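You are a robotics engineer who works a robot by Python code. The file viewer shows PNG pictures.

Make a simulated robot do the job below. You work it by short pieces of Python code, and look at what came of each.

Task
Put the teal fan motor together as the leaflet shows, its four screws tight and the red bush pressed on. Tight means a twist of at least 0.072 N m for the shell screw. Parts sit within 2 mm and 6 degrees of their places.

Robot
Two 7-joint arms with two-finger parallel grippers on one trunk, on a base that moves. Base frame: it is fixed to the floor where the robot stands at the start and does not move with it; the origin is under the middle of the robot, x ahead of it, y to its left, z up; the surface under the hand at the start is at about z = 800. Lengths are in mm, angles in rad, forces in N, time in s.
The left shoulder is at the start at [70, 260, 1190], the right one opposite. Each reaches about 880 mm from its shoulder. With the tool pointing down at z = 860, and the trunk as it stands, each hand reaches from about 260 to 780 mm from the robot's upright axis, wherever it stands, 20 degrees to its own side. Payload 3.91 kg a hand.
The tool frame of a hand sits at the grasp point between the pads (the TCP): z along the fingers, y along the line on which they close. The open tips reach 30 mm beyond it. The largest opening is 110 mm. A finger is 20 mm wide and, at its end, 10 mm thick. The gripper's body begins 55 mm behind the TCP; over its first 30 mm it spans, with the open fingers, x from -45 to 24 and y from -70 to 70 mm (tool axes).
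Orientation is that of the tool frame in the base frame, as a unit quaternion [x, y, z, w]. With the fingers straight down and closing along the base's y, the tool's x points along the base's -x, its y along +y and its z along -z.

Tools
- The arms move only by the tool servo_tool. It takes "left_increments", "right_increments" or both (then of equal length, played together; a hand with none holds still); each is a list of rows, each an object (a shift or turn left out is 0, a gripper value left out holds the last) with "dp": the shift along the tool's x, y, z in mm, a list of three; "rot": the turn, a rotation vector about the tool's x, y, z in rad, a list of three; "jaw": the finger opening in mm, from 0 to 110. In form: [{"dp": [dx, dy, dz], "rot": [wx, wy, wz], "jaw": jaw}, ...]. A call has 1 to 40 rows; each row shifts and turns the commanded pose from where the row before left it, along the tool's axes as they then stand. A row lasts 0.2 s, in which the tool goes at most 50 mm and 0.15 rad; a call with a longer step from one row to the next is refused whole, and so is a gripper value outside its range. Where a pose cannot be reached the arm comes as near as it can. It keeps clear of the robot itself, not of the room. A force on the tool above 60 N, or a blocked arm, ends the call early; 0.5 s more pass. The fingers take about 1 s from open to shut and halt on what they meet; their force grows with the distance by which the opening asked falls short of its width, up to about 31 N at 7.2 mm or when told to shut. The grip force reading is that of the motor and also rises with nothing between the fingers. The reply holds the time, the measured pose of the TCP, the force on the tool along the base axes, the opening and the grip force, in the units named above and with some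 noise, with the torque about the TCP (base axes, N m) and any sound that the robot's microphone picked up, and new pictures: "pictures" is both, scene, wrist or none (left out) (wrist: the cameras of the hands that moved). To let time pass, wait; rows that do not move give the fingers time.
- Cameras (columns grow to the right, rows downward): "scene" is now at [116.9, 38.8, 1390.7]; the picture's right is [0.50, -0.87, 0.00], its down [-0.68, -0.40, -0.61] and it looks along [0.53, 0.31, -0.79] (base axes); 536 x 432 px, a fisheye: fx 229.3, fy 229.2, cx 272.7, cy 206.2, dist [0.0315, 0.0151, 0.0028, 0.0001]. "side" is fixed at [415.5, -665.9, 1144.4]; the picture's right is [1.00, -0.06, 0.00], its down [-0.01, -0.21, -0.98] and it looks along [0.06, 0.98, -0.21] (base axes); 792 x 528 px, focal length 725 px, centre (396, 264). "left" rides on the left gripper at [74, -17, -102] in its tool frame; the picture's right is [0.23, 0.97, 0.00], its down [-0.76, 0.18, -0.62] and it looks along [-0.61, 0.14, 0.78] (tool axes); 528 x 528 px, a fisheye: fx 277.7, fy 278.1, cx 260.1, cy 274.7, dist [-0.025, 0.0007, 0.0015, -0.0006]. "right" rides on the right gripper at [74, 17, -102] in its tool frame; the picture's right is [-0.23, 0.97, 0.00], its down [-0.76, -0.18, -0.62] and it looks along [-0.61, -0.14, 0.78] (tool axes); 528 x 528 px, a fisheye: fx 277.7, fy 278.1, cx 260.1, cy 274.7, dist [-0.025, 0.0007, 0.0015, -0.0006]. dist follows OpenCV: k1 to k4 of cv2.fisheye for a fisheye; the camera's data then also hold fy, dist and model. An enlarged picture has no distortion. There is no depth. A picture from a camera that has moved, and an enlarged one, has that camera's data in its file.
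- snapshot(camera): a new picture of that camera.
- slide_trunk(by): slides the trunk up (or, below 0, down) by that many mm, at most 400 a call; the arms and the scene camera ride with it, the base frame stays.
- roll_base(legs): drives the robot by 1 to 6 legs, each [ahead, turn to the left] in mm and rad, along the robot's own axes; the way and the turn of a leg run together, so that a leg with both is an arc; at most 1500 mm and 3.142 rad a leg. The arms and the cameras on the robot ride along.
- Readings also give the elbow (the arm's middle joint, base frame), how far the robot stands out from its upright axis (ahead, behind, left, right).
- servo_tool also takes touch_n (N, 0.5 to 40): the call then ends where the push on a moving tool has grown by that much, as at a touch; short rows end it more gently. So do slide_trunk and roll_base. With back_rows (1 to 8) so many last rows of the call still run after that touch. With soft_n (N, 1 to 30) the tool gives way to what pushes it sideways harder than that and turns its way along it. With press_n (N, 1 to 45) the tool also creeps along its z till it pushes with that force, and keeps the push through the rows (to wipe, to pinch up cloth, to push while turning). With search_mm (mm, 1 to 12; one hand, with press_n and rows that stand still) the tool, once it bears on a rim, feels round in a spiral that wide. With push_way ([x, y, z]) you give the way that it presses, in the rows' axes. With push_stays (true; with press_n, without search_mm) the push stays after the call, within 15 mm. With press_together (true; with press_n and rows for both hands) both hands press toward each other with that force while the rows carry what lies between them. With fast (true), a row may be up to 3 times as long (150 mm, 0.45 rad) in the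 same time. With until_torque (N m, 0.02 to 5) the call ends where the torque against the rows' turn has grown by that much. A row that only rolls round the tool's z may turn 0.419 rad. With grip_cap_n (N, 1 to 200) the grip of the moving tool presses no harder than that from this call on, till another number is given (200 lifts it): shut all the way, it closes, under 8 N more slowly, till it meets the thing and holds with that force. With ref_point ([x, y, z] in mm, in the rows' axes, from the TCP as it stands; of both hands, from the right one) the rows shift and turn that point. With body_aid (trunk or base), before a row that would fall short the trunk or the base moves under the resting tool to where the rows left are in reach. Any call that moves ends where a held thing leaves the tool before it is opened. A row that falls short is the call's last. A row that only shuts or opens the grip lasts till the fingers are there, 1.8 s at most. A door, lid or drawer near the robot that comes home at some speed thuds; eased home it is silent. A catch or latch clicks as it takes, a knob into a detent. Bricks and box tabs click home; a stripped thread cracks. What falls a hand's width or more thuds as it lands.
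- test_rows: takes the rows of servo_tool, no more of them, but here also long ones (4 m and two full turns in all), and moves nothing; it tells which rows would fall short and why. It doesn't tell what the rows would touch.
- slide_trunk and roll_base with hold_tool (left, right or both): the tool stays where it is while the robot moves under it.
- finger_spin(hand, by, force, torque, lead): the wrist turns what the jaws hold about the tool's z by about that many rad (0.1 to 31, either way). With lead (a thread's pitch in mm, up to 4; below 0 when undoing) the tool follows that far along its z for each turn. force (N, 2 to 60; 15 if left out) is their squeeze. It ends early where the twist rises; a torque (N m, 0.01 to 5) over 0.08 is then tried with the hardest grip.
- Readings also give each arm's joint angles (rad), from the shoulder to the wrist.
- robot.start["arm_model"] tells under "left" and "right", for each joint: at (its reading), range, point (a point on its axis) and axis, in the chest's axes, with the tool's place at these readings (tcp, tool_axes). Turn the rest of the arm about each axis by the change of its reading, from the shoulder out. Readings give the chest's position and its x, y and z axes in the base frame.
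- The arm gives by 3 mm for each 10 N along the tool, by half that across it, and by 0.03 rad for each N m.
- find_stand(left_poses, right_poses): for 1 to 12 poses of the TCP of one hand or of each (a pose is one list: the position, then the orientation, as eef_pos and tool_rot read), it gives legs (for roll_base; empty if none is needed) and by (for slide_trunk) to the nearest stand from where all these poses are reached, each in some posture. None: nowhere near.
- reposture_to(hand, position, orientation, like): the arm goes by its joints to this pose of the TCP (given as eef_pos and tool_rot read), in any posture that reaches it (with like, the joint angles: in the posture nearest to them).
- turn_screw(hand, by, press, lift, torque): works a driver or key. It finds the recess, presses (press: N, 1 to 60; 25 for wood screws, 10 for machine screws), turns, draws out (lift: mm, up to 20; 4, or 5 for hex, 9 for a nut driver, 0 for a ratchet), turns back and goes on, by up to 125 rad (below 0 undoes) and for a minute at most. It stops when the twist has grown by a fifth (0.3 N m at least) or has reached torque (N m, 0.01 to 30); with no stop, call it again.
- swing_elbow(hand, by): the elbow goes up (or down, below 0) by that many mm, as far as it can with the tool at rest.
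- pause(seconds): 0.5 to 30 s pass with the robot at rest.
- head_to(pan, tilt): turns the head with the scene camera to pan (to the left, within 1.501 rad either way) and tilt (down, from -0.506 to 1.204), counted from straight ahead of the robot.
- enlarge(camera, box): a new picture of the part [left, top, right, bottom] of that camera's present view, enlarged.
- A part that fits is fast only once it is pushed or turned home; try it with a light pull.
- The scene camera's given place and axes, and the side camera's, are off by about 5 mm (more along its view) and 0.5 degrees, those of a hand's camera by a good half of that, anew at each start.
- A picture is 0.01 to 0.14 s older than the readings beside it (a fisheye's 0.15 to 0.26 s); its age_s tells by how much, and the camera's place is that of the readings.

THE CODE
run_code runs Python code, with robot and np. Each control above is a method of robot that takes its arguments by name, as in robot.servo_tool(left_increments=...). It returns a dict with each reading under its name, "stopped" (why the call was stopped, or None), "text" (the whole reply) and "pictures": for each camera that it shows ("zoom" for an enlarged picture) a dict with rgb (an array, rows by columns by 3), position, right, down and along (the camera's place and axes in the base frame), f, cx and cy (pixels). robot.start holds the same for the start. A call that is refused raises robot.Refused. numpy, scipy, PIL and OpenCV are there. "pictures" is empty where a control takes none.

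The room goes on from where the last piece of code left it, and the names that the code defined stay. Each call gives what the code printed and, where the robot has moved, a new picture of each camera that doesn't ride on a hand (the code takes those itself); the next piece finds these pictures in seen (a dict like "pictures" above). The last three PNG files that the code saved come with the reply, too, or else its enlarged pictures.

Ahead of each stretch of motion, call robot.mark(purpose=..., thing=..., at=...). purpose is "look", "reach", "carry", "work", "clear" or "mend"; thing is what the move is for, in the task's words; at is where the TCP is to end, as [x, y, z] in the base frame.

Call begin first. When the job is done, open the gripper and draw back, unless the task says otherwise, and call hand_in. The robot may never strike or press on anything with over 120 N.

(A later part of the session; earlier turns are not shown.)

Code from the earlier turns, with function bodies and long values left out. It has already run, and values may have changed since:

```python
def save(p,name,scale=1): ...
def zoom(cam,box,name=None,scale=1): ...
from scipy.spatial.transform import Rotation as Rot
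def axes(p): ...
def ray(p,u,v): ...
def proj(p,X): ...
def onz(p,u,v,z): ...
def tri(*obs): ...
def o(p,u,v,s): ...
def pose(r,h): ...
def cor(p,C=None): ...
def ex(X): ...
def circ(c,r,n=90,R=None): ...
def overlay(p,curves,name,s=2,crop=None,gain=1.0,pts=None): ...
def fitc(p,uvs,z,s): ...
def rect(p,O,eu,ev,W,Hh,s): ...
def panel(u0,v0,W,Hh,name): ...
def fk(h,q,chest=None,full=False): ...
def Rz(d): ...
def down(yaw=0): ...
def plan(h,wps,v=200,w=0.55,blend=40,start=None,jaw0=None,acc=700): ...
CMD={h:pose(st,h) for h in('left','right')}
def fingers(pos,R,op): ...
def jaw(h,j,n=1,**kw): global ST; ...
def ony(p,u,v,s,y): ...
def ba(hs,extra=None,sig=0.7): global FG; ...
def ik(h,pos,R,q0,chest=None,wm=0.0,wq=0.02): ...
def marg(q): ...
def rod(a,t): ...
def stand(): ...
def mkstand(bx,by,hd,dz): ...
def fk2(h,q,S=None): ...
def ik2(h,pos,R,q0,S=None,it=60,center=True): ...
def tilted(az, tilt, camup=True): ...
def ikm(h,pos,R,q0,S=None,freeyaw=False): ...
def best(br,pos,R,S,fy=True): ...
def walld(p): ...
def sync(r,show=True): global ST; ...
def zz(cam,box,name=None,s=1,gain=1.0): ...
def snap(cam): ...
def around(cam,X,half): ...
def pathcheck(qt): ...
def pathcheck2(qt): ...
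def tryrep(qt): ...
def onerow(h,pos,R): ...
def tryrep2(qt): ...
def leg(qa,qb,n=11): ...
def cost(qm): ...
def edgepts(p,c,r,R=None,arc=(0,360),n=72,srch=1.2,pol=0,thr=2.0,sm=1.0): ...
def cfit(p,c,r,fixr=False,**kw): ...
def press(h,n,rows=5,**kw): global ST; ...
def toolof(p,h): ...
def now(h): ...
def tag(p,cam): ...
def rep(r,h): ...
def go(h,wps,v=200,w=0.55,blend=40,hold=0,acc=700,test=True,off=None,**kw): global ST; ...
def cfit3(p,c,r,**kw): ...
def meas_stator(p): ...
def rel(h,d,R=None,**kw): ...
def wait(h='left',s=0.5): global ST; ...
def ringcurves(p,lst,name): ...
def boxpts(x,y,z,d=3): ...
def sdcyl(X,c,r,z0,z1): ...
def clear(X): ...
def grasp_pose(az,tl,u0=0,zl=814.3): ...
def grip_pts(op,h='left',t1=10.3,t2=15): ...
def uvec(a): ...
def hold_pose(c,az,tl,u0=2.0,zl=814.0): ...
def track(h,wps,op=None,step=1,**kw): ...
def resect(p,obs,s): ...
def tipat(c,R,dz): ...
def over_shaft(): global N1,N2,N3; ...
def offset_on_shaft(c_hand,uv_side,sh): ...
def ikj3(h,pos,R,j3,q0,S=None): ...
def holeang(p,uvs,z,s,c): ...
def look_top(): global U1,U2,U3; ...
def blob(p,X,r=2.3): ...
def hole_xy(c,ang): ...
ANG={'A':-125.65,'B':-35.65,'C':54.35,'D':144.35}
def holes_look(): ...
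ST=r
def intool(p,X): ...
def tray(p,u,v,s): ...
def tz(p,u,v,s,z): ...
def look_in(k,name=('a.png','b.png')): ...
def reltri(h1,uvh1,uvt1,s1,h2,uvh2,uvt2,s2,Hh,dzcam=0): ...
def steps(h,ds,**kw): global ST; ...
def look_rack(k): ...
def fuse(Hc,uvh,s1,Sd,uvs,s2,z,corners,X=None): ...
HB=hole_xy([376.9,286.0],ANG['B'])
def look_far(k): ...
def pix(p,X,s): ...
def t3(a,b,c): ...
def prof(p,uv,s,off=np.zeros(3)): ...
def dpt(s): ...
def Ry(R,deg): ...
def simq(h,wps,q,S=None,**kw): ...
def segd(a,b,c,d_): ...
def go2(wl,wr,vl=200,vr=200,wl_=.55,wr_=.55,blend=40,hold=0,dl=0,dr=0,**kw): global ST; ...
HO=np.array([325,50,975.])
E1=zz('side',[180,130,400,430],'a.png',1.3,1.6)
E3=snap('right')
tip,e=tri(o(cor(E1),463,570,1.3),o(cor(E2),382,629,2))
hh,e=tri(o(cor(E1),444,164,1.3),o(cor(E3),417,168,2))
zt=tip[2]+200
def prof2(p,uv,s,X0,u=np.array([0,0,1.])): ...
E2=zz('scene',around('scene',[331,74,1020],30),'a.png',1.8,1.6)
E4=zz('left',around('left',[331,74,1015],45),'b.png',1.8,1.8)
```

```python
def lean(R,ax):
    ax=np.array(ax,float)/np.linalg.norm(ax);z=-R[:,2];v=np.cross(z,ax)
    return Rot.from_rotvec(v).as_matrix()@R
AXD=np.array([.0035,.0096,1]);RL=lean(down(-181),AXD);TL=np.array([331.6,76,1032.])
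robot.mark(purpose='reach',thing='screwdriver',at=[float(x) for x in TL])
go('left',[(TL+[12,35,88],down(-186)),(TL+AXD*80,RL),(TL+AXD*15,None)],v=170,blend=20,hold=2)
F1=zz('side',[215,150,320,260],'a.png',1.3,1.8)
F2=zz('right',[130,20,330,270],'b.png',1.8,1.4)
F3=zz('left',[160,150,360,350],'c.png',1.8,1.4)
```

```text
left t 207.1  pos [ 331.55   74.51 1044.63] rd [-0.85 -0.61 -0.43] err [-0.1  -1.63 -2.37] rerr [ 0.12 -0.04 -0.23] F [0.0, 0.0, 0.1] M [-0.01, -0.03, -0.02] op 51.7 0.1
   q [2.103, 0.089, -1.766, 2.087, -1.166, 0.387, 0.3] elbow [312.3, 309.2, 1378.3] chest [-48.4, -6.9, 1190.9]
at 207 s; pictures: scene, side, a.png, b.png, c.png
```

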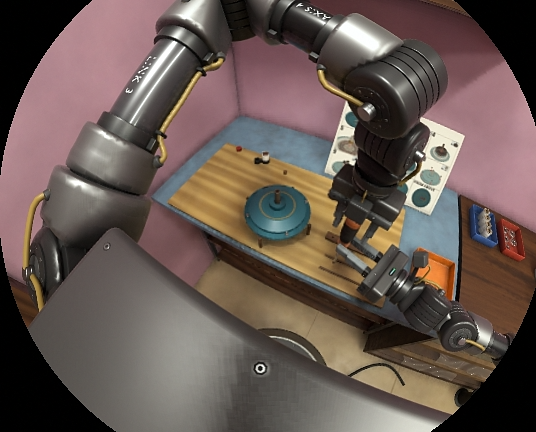

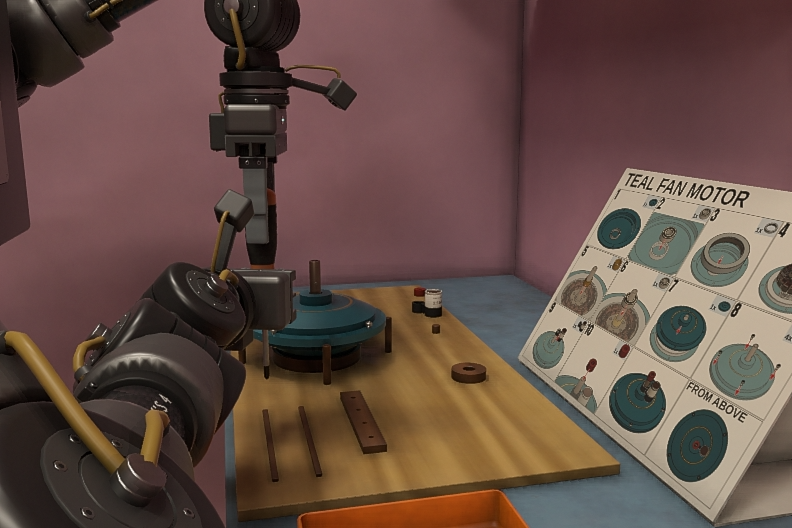

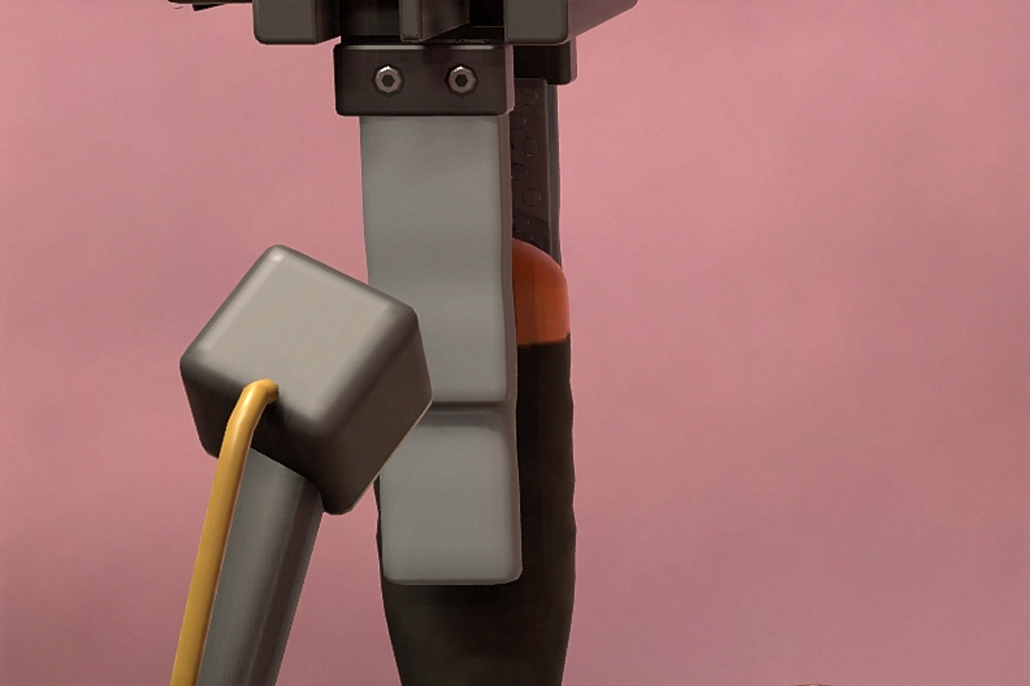

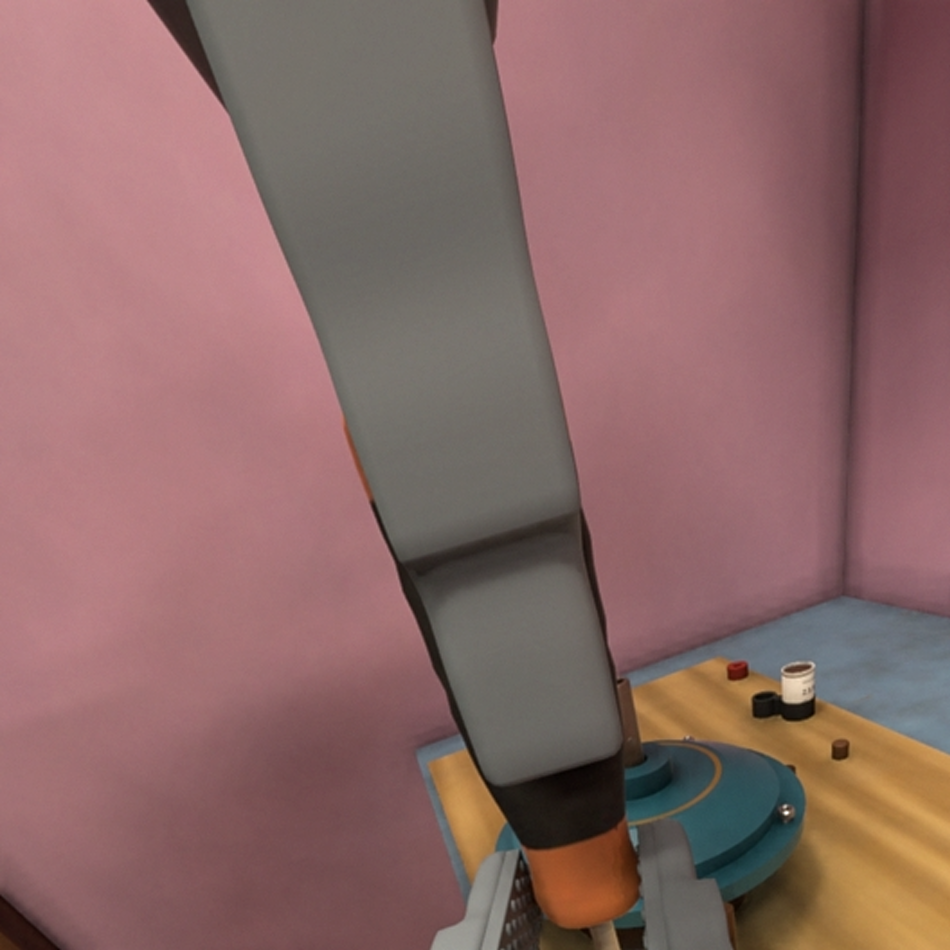

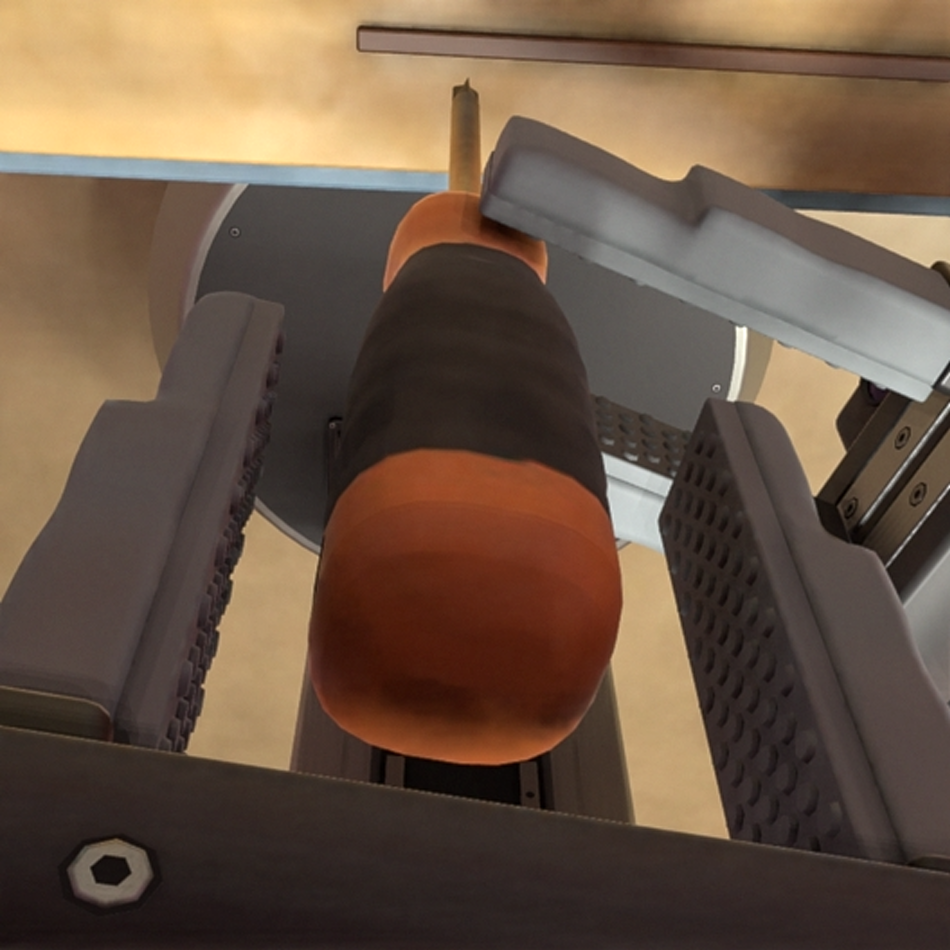

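```python
p,R=F3['tool']
print('tip',tz(F3,467,79,1.8,182),tz(F3,467,79,1.8,184))
for uv in [(312,620),(622,595),(348,385),(590,385),(387,265),(449,185),(480,185)]: print(uv,prof2(F3,uv,1.8,p,R[:,2])[:2])
print(tz(F3,285,305,1.8,28.2),tz(F3,712,400,1.8,28.2))
Wn=p+R@[0,32,28];print(Wn,(ony(F1,382,565,1.3,Wn[1])+ony(F1,522,565,1.3,Wn[1]))/2,(ony(F1,361,130,1.3,Wn[1]-2)+ony(F1,511,130,1.3,Wn[1]-2))/2,p+R@[0,34,-35])
print((ony(F1,382,590,1.3,76)+ony(F1,576,590,1.3,76))/2,(ony(F1,396,680,1.3,76)+ony(F1,565,680,1.3,76))/2)
print((ony(F2,484,765,1.8,Wn[1])+ony(F2,622,735,1.8,Wn[1]))/2,(ony(F2,232,110,1.8,Wn[1]-2)+ony(F2,493,55,1.8,Wn[1]-2))/2,(ony(F2,403,590,1.8,76)+ony(F2,592,555,1.8,76))/2,(ony(F2,522,845,1.8,76)+ony(F2,626,820,1.8,76))/2)
```

```text
tip [  2.44  -1.68 182.  ] [  1.95  -1.56 184.  ]
(312, 620) (-15.4, -16.9)
(622, 595) (-11.1, 14.2)
(348, 385) (32.1, -17.1)
(590, 385) (32.6, 14.8)
(387, 265) (74.2, -14.2)
(449, 185) (117.8, -4.6)
(480, 185) (118.2, 1.2)
[ 10.51 -26.22  28.2 ] [10.14 27.88 28.2 ]
[ 330.79   42.31 1016.87] [ 330.46   42.31 1018.3 ] [ 331.     40.31 1086.75] [ 330.92   40.78 1079.88]
[ 330.63   76.   1008.07] [330.28  76.   992.87]
[ 328.12   42.31 1017.67] [ 328.12   40.31 1076.36] [ 327.99   76.   1036.2 ] [328.1   76.   984.78]
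at 207 s; pictures: none, as the robot has not moved
```

```python
rel('left',RL@[-.4,-1.8,12.5],v=80)
jaw('left',0,3)
print(ST['right_force'],ST['right_moment'])
F1=zz('side',[215,150,320,260],'a.png',1,1.8)
F3=zz('left',[160,150,360,350],'c.png',1.8,1.4)
HOL=now('left');HOR=now('right')
```

```text
left t 207.9  pos [ 330.56   77.67 1033.02] rd [-0.16  1.33  0.28] err [-0.58  1.47  0.9 ] rerr [ 0.06  0.01 -0.21] F [0.2, 0.1, -0.4] M [0.03, 0.01, 0.02] op 51.7 0.0
   q [2.094, 0.091, -1.796, 2.105, -1.141, 0.361, 0.307] elbow [314.4, 306.3, 1372.6] chest [-49.0, -7.7, 1189.8]
left t 209.1  pos [ 330.83   77.54 1032.84] rd [-0.23  1.36  0.36] err [-0.31  1.34  0.73] rerr [ 0.03  0.02 -0.22] F [-0.3, 0.4, 1.0] M [-0.02, -0.03, -0.02] op 29.0 31.0
   q [2.093, 0.091, -1.796, 2.103, -1.141, 0.361, 0.305] elbow [314.4, 306.3, 1372.6] chest [-49.2, -7.7, 1189.8]
[0.4, 1.2, -1.3] [-0.04, 0.02, 0.04]
at 209 s; pictures: scene, side, a.png, c.png
```

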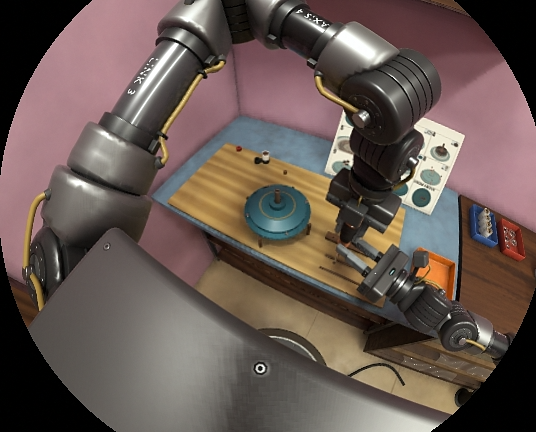

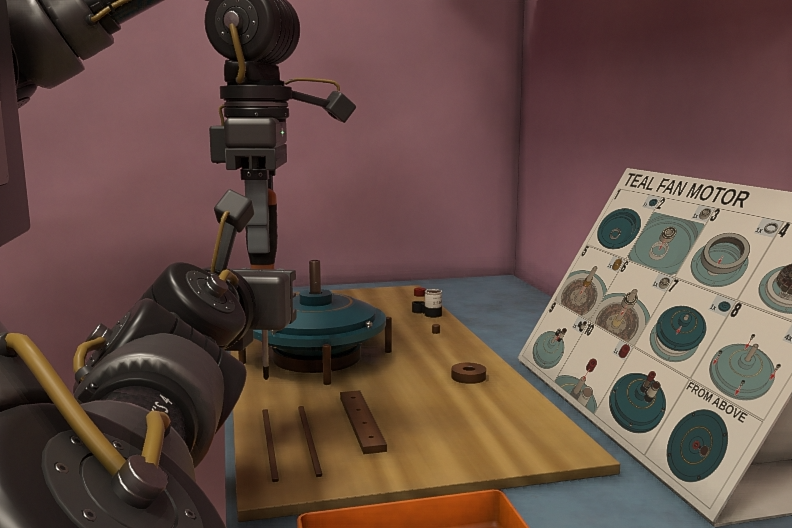

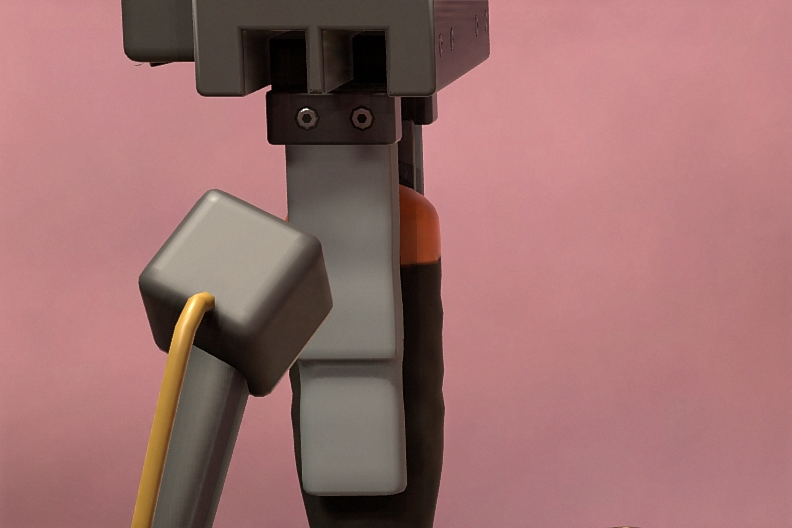

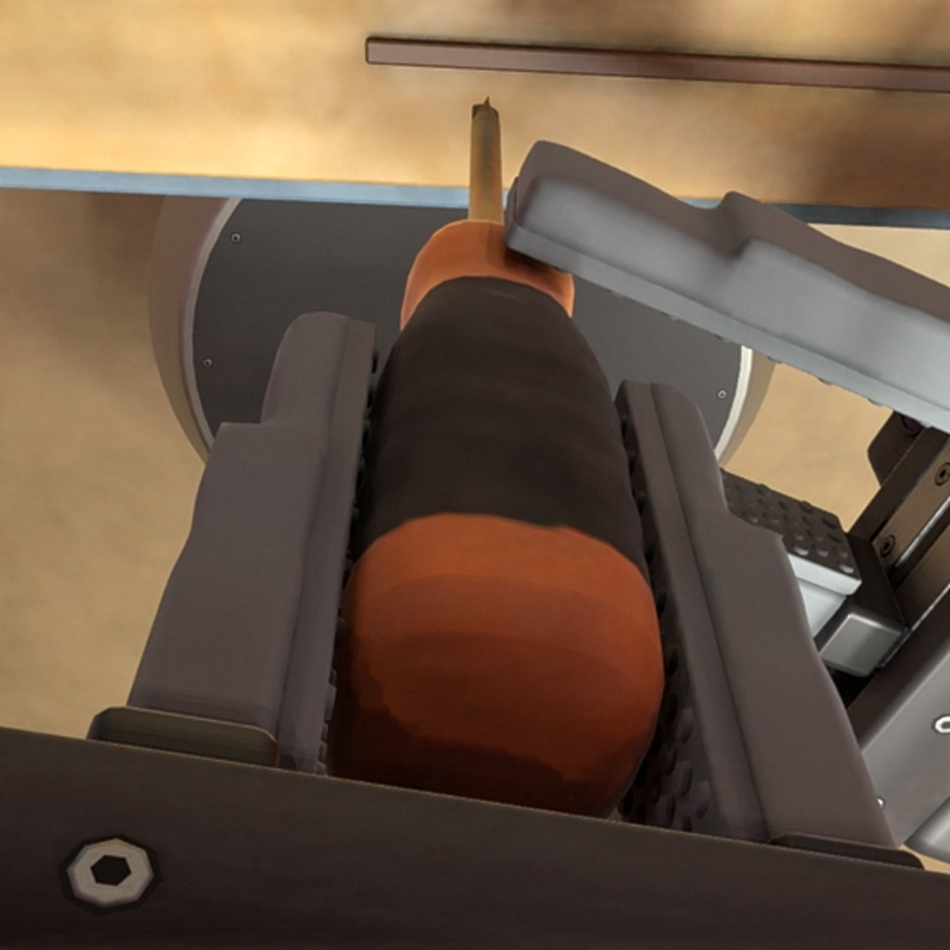

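```python
print(tz(F3,487,97,1.8,171))
robot.mark(purpose='clear',thing='screwdriver',at=[325,51,973])
jaw('right',50,1)
RV=down(-181);T=np.array([HB[0],HB[1]-.5,1053.])
robot.mark(purpose='carry',thing='screwdriver',at=[float(x) for x in T])
p=now('left')[0]
go('left',[(p+40*uvec(80)+[0,0,5],None),([400,175,1072],RV),(T+[0,-2,16],None),(T,None)],v=170,blend=20,hold=2)
def look_drv(k):
    Hh=hole_xy([376.6,285.3],ANG[k])
    a=zz('left',around('left',Hh+[0,0,10],22),'a.png',1.6,1.6)
    b=zz('side',around('side',Hh+[0,0,12],18),'b.png',1.2,2.0) if k in 'BC' else None
    c=zz('scene',around('scene',Hh+[0,0,10],13),'c.png',1.5,1.8)
    return a,b,c
H1,H2,H3=look_drv('B')
```

```text
[  2.47   2.88 171.  ]
right t 209.9  pos [326.63  50.31 973.99] rd [-0.13  0.29  1.61] err [ 1.63  0.31 -1.01] rerr [-0.23 -0.12 -0.25] F [-0.2, 0.3, -0.5] M [0.02, -0.01, 0.0] op 50.3 0.1
   q [0.843, 0.714, -1.557, 2.334, 0.154, -0.326, -2.313] elbow [309.9, -445.6, 984.5] chest [-49.1, -7.7, 1189.8]
left t 212.1  pos [ 447.79  236.03 1053.91] rd [-0.79 -1.73  0.09] err [0.6  0.95 0.91] rerr [ 0.18 -0.03 -0.25] F [0.6, -0.4, -1.1] M [0.01, 0.01, -0.01] op 29.0 31.1
   q [2.124, 0.356, -2.026, 1.77, -1.23, 0.456, -0.356] elbow [282.8, 407.8, 1368.9] chest [-48.7, -5.8, 1191.4]
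at 212 s; pictures: scene, side, a.png, b.png, c.png
```

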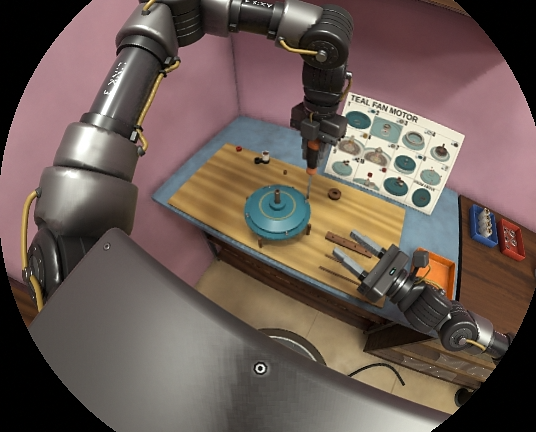

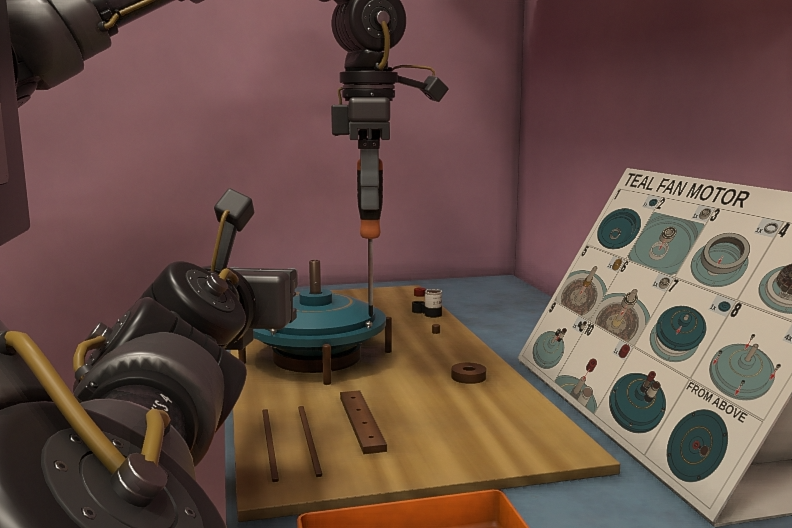

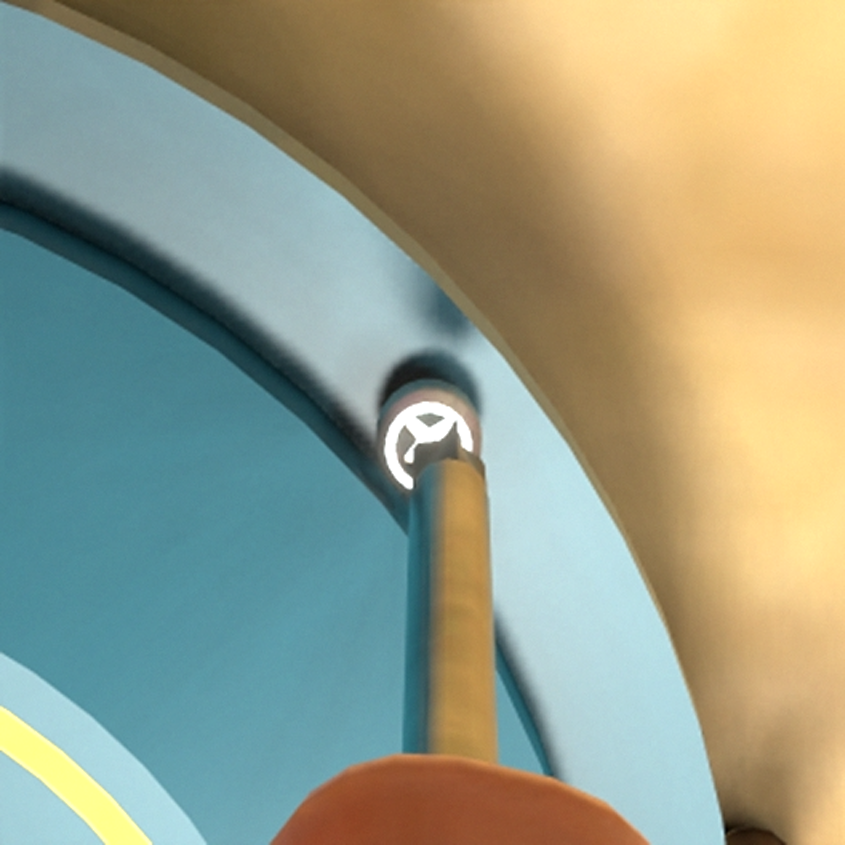

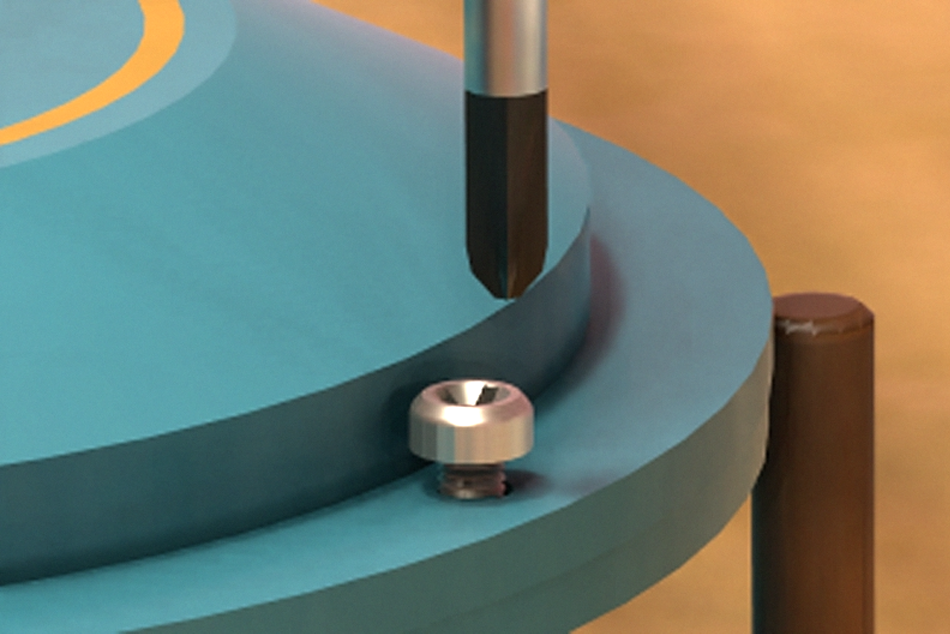

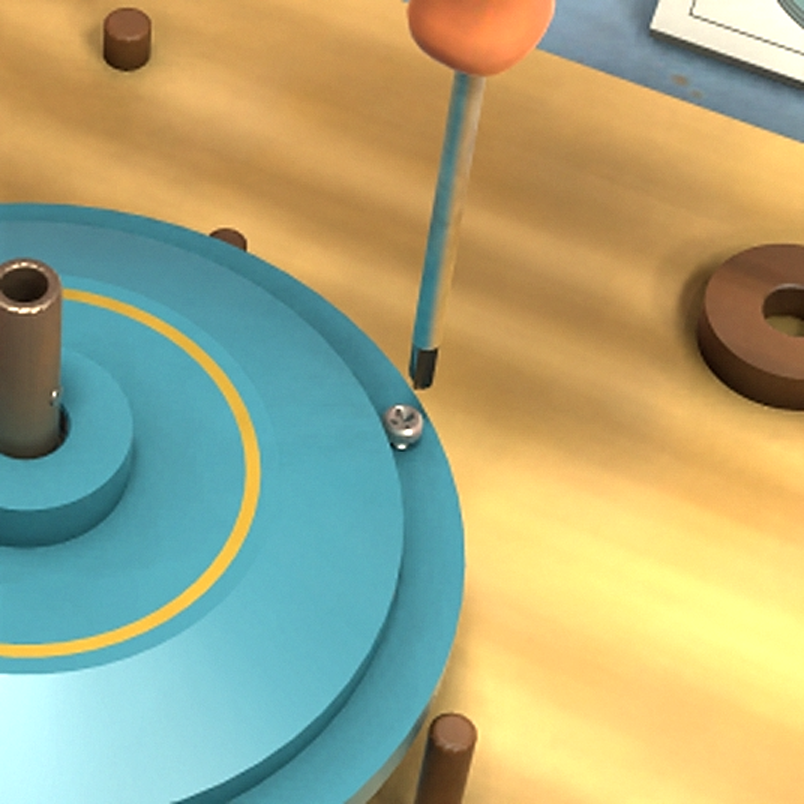

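```python
Bh=np.array([445.4,233.0,875.3])
d,e=reltri(H2,(471,393),(506,297),1.2,H3,(403,418),(421,388),1.5,Bh);print(d,e)
d2,e=reltri(H2,(471,393),(506,297),1.2,H1,(429,443),(447,450),1.6,Bh);print(d2,e)
print('head in tool',intool(H1,onz(*o(cor(H1),429,443,1.6),875.3)),tz(H1,447,450,1.6,171))
K1=zz('side',[310,130,430,330],'a.png',1.4,1.8)
K2=zz('scene',around('scene',[447,234,970],45),'b.png',1.8,1.6)
```

```text
[ 2.91 -1.54  8.01] [0.44, 0.44]
[ 2.21 -1.11  7.7 ] [0.4, 0.4]
head in tool [ -1.61   1.84 178.6 ] [  0.2    2.86 171.  ]
at 212 s; pictures: a.png, b.png
```

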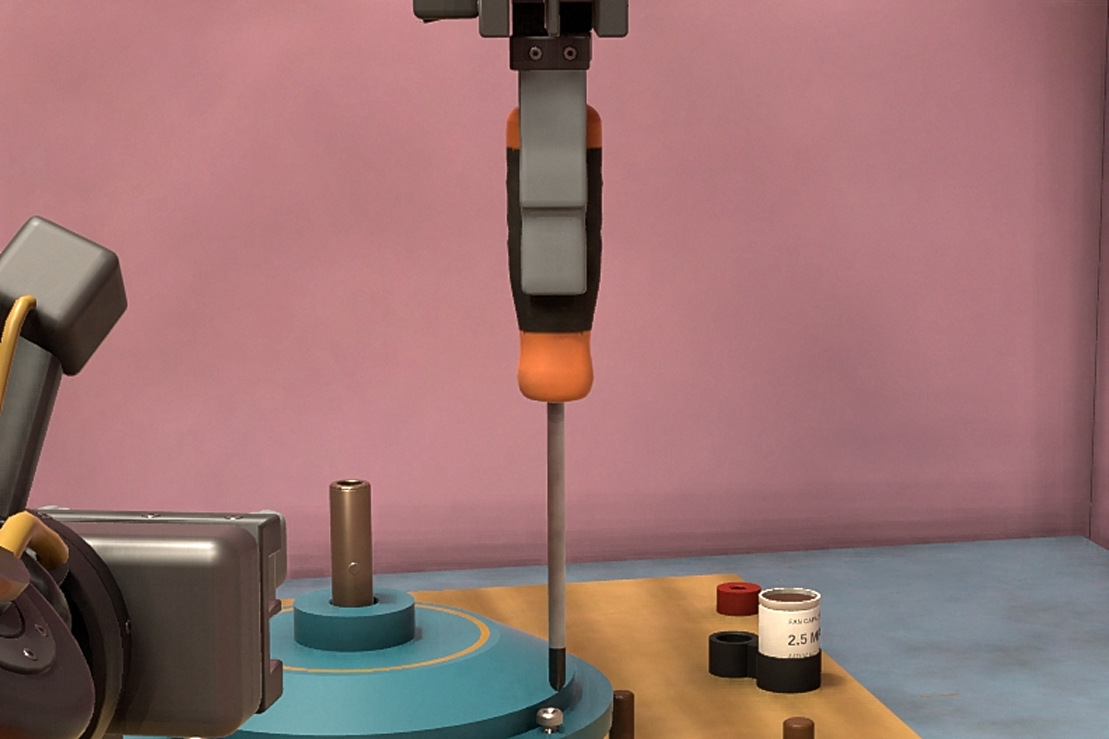

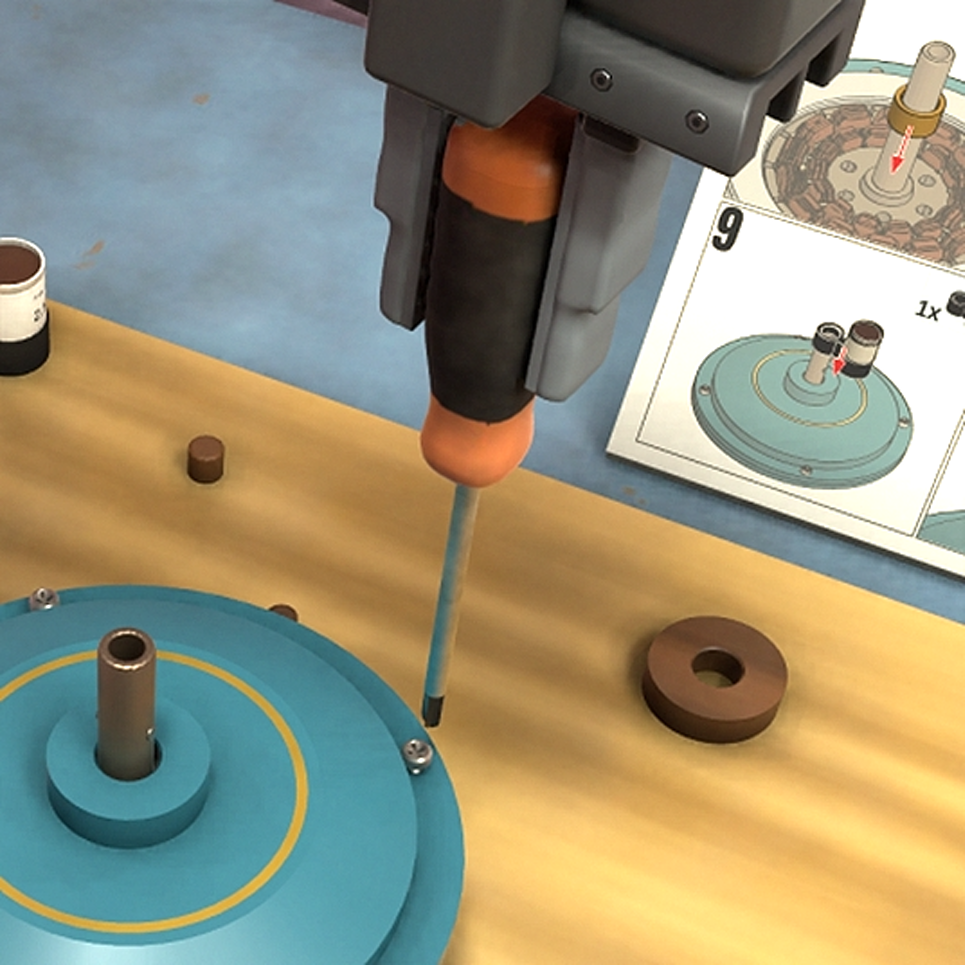

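```python
robot.mark(purpose='work',thing='screw B',at=[445,237,1042])
rel('left',[-2.4,1.3,-2.8],v=40,hold=1)
def drive(by=60,press=10,torque=.11,lift=4):
    global ST
    r=robot.turn_screw(hand='left',by=by,press=press,lift=lift,torque=torque);ST=r
    rep(r,'left');CMD['left']=now('left');print(r['stopped']);return r
H1,H2,H3=look_drv('B')
```

```text
left t 212.6  pos [ 445.53  234.39 1051.57] rd [ 0.47  1.11 -0.27] err [ 0.14 -2.94  0.46] rerr [ 0.23 -0.05 -0.23] F [0.3, 0.5, -0.8] M [0.01, -0.02, -0.04] op 29.0 30.9
   q [2.121, 0.361, -2.026, 1.78, -1.229, 0.449, -0.351] elbow [284.9, 409.5, 1366.7] chest [-48.6, -5.6, 1191.4]
at 213 s; pictures: scene, side, a.png, b.png, c.png
```

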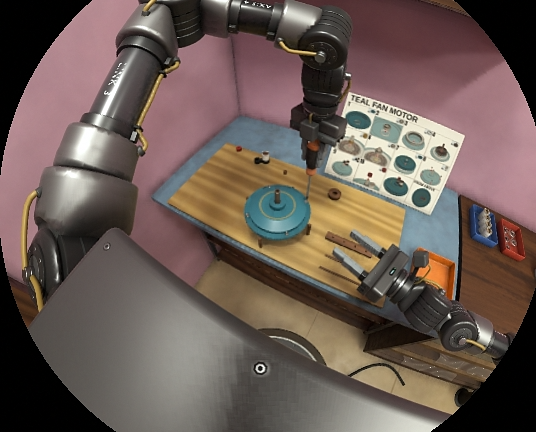

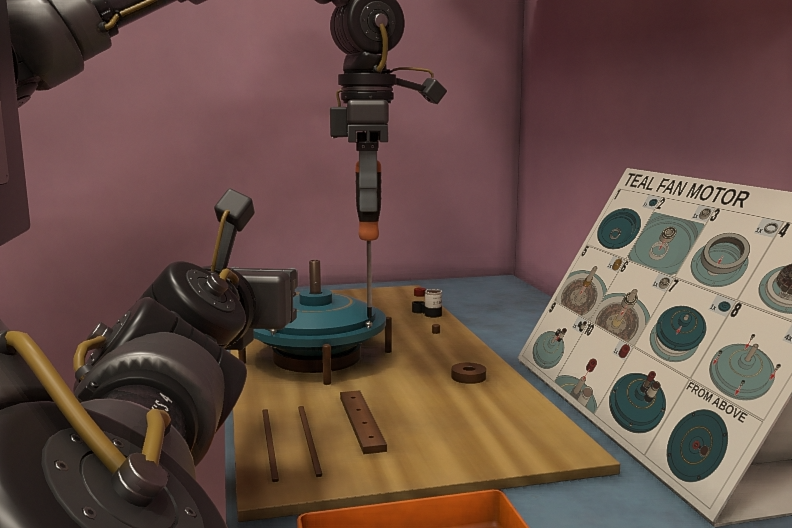

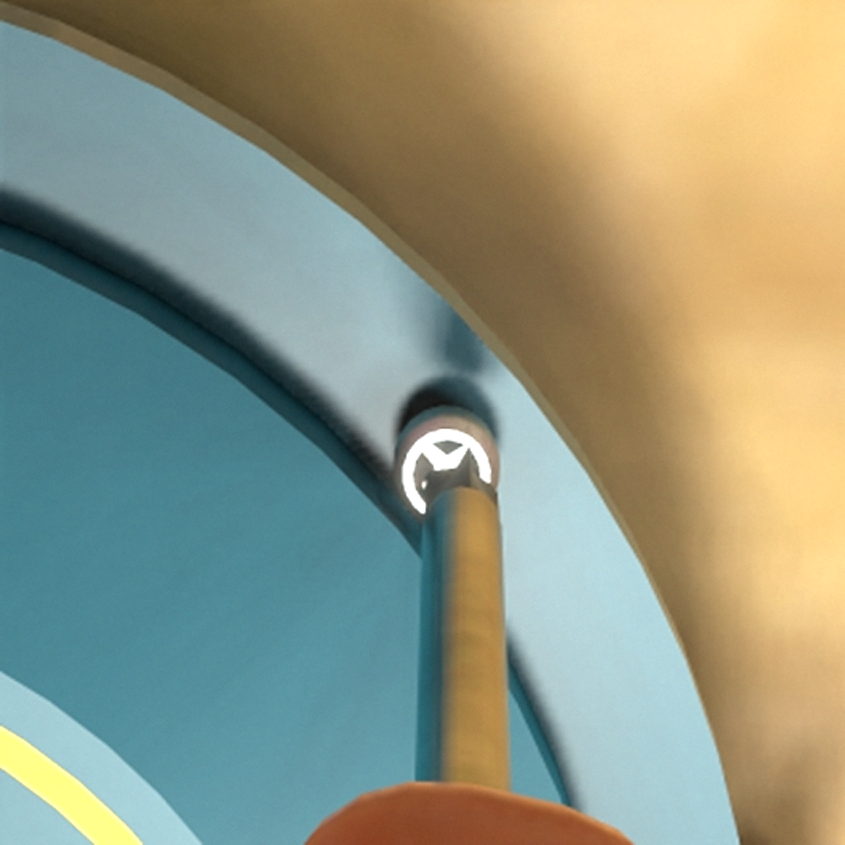

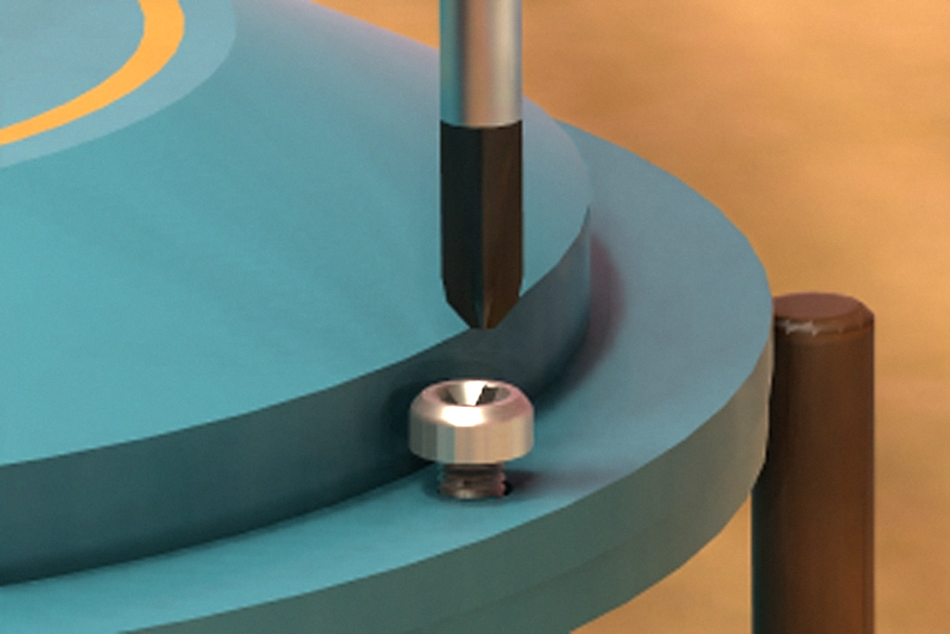

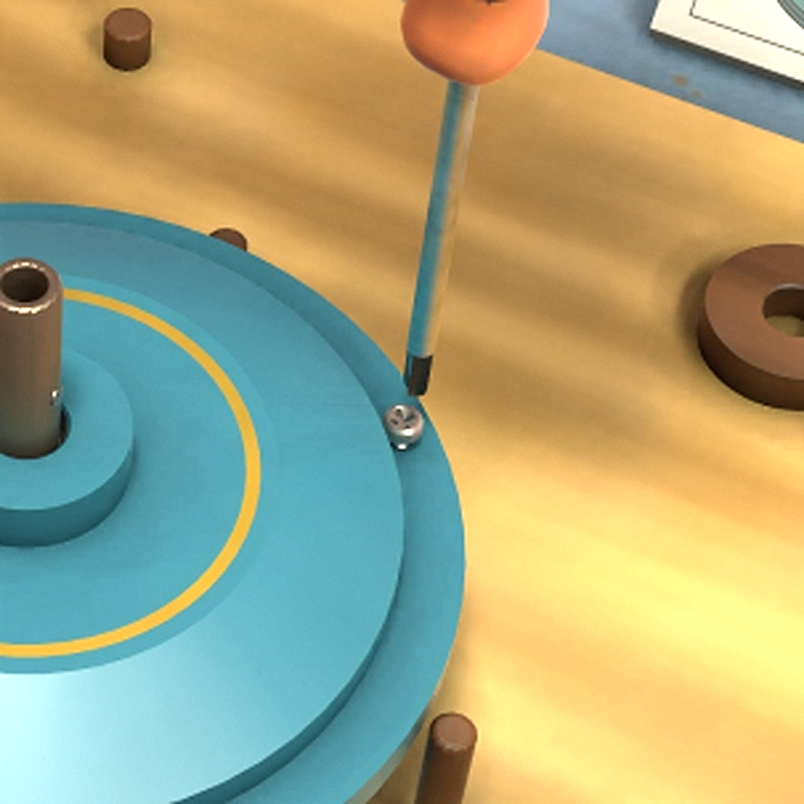

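```python
r=drive()
print(r['text'][-900:])
H1,H2,H3=look_drv('B')
```

```text
left t 267.5  pos [ 442.61  235.93 1046.29] rd [ 0.59 -0.23  0.21] err [-2.78 -1.4  -4.81] rerr [   0.49   -0.82 -119.18] F [0.0, 0.2, -0.9] M [0.02, 0.0, -0.03] op 29.0 31.3
   q [2.314, 0.25, -2.395, 1.847, -0.803, 0.531, -2.299] elbow [257.7, 368.2, 1423.8] chest [-49.7, -7.9, 1189.0]
   >> turned: 11.798
None
267.5
left_eef_pos: [443.2, 235.7, 1046.5]
left_tool_rot: [-0.499, 0.867, -0.006, 0.003]
left_force: [0.0, 0.2, -0.9]
left_moment: [0.02, 0.0, -0.03]
left_opening: 29.0
left_grasp_force: 31.3
left_joint angles: [2.314, 0.25, -2.395, 1.847, -0.803, 0.531, -2.299]
left_elbow: [257.7, 368.2, 1423.8]
right_eef_pos: [326.4, 50.4, 975.3]
right_tool_rot: [0.559, 0.469, 0.525, -0.438]
right_force: [-0.4, 0.1, 0.7]
right_moment: [-0.02, -0.01, 0.02]
right_opening: 50.3
right_grasp_force: 0.0
right_joint angles: [0.843, 0.714, -1.557, 2.334, 0.154, -0.326, -2.313]
right_elbow: [315.2, -445.8, 986.6]
trunk travel left (down, up): [-699.0, 241.0]
robot x, y, heading: [-52.7, -8.4, 0.137]
stands out: [580.0, 284.0, 406.0, 550.0]
chest position: [-49.7, -7.9, 1189.0]
chest axes: [[0.9906, 0.1366, -0.0002], [-0.1366, 0.9906, 0.0002], [0.0002, -0.0001, 1.0]]
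head pan, tilt: [0.524, 0.911]
turned: 11.798
at 267 s; pictures: scene, side, a.png, b.png, c.png
```

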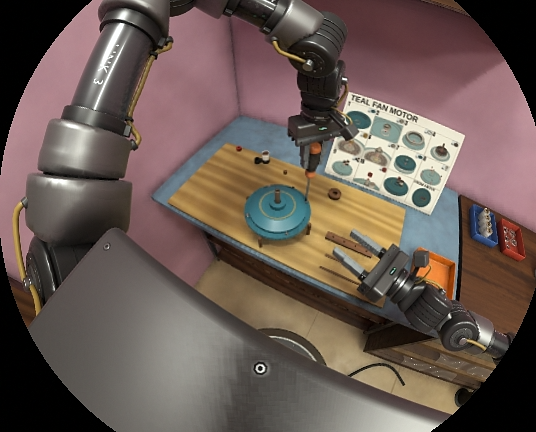

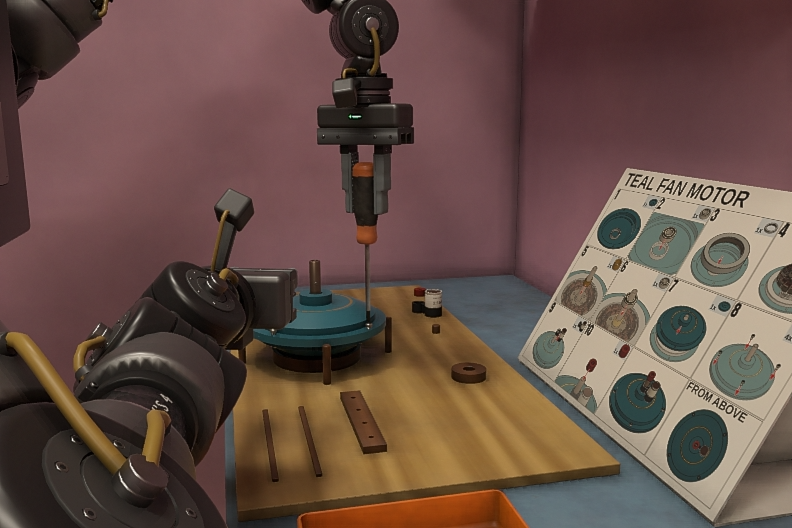

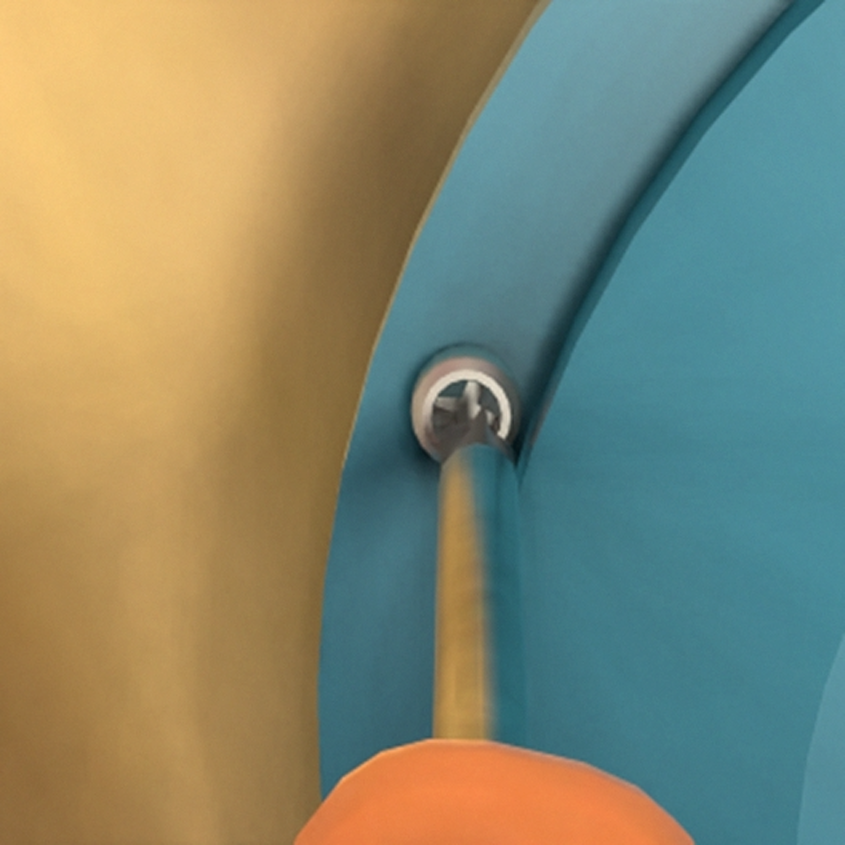

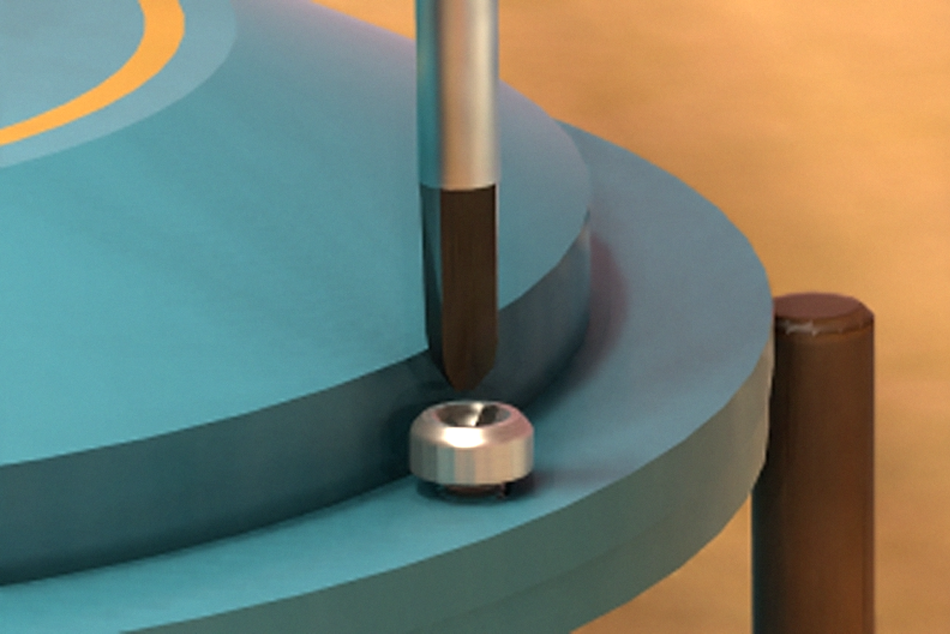

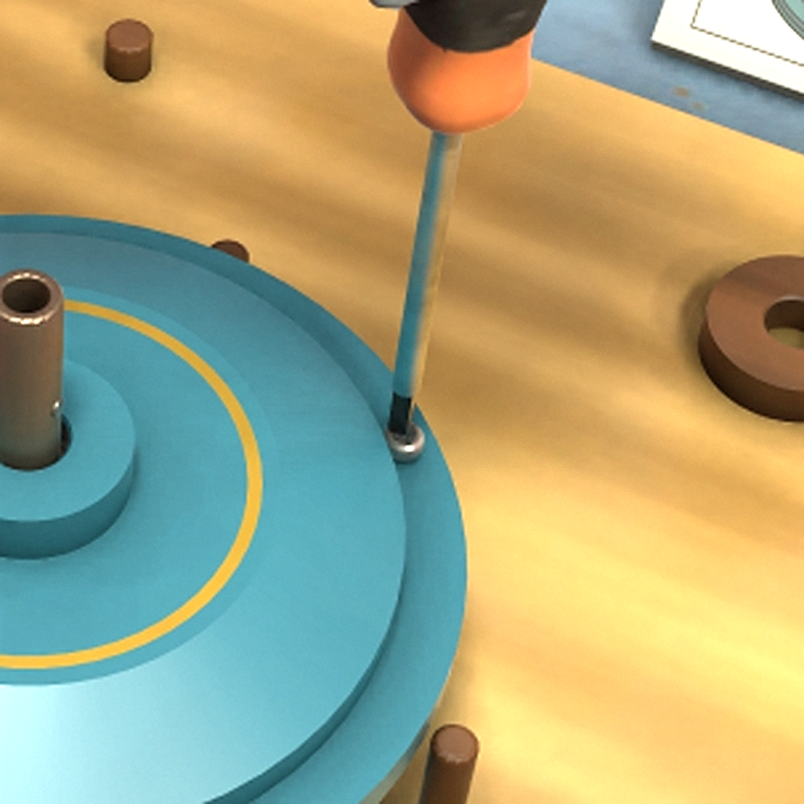

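```python
r=drive()
H1,H2,H3=look_drv('B')
```

```text
left t 309.3 STOP pos [ 445.47  234.88 1040.58] rd [-0.67 -0.48 -0.98] err [ 2.87 -1.05 -5.71] rerr [ -0.56   0.78 155.85] F [-1.1, -1.0, 0.1] M [-0.18, 0.13, -0.04] op 29.0 30.6
   q [2.115, 0.36, -2.049, 1.791, -1.194, 0.438, 0.307] elbow [286.9, 411.5, 1363.4] chest [-49.4, -7.5, 1188.8]
   >> turned: 13.195
   >> stopped: the twist has grown
the twist has grown
at 309 s; pictures: scene, side, a.png, b.png, c.png
```

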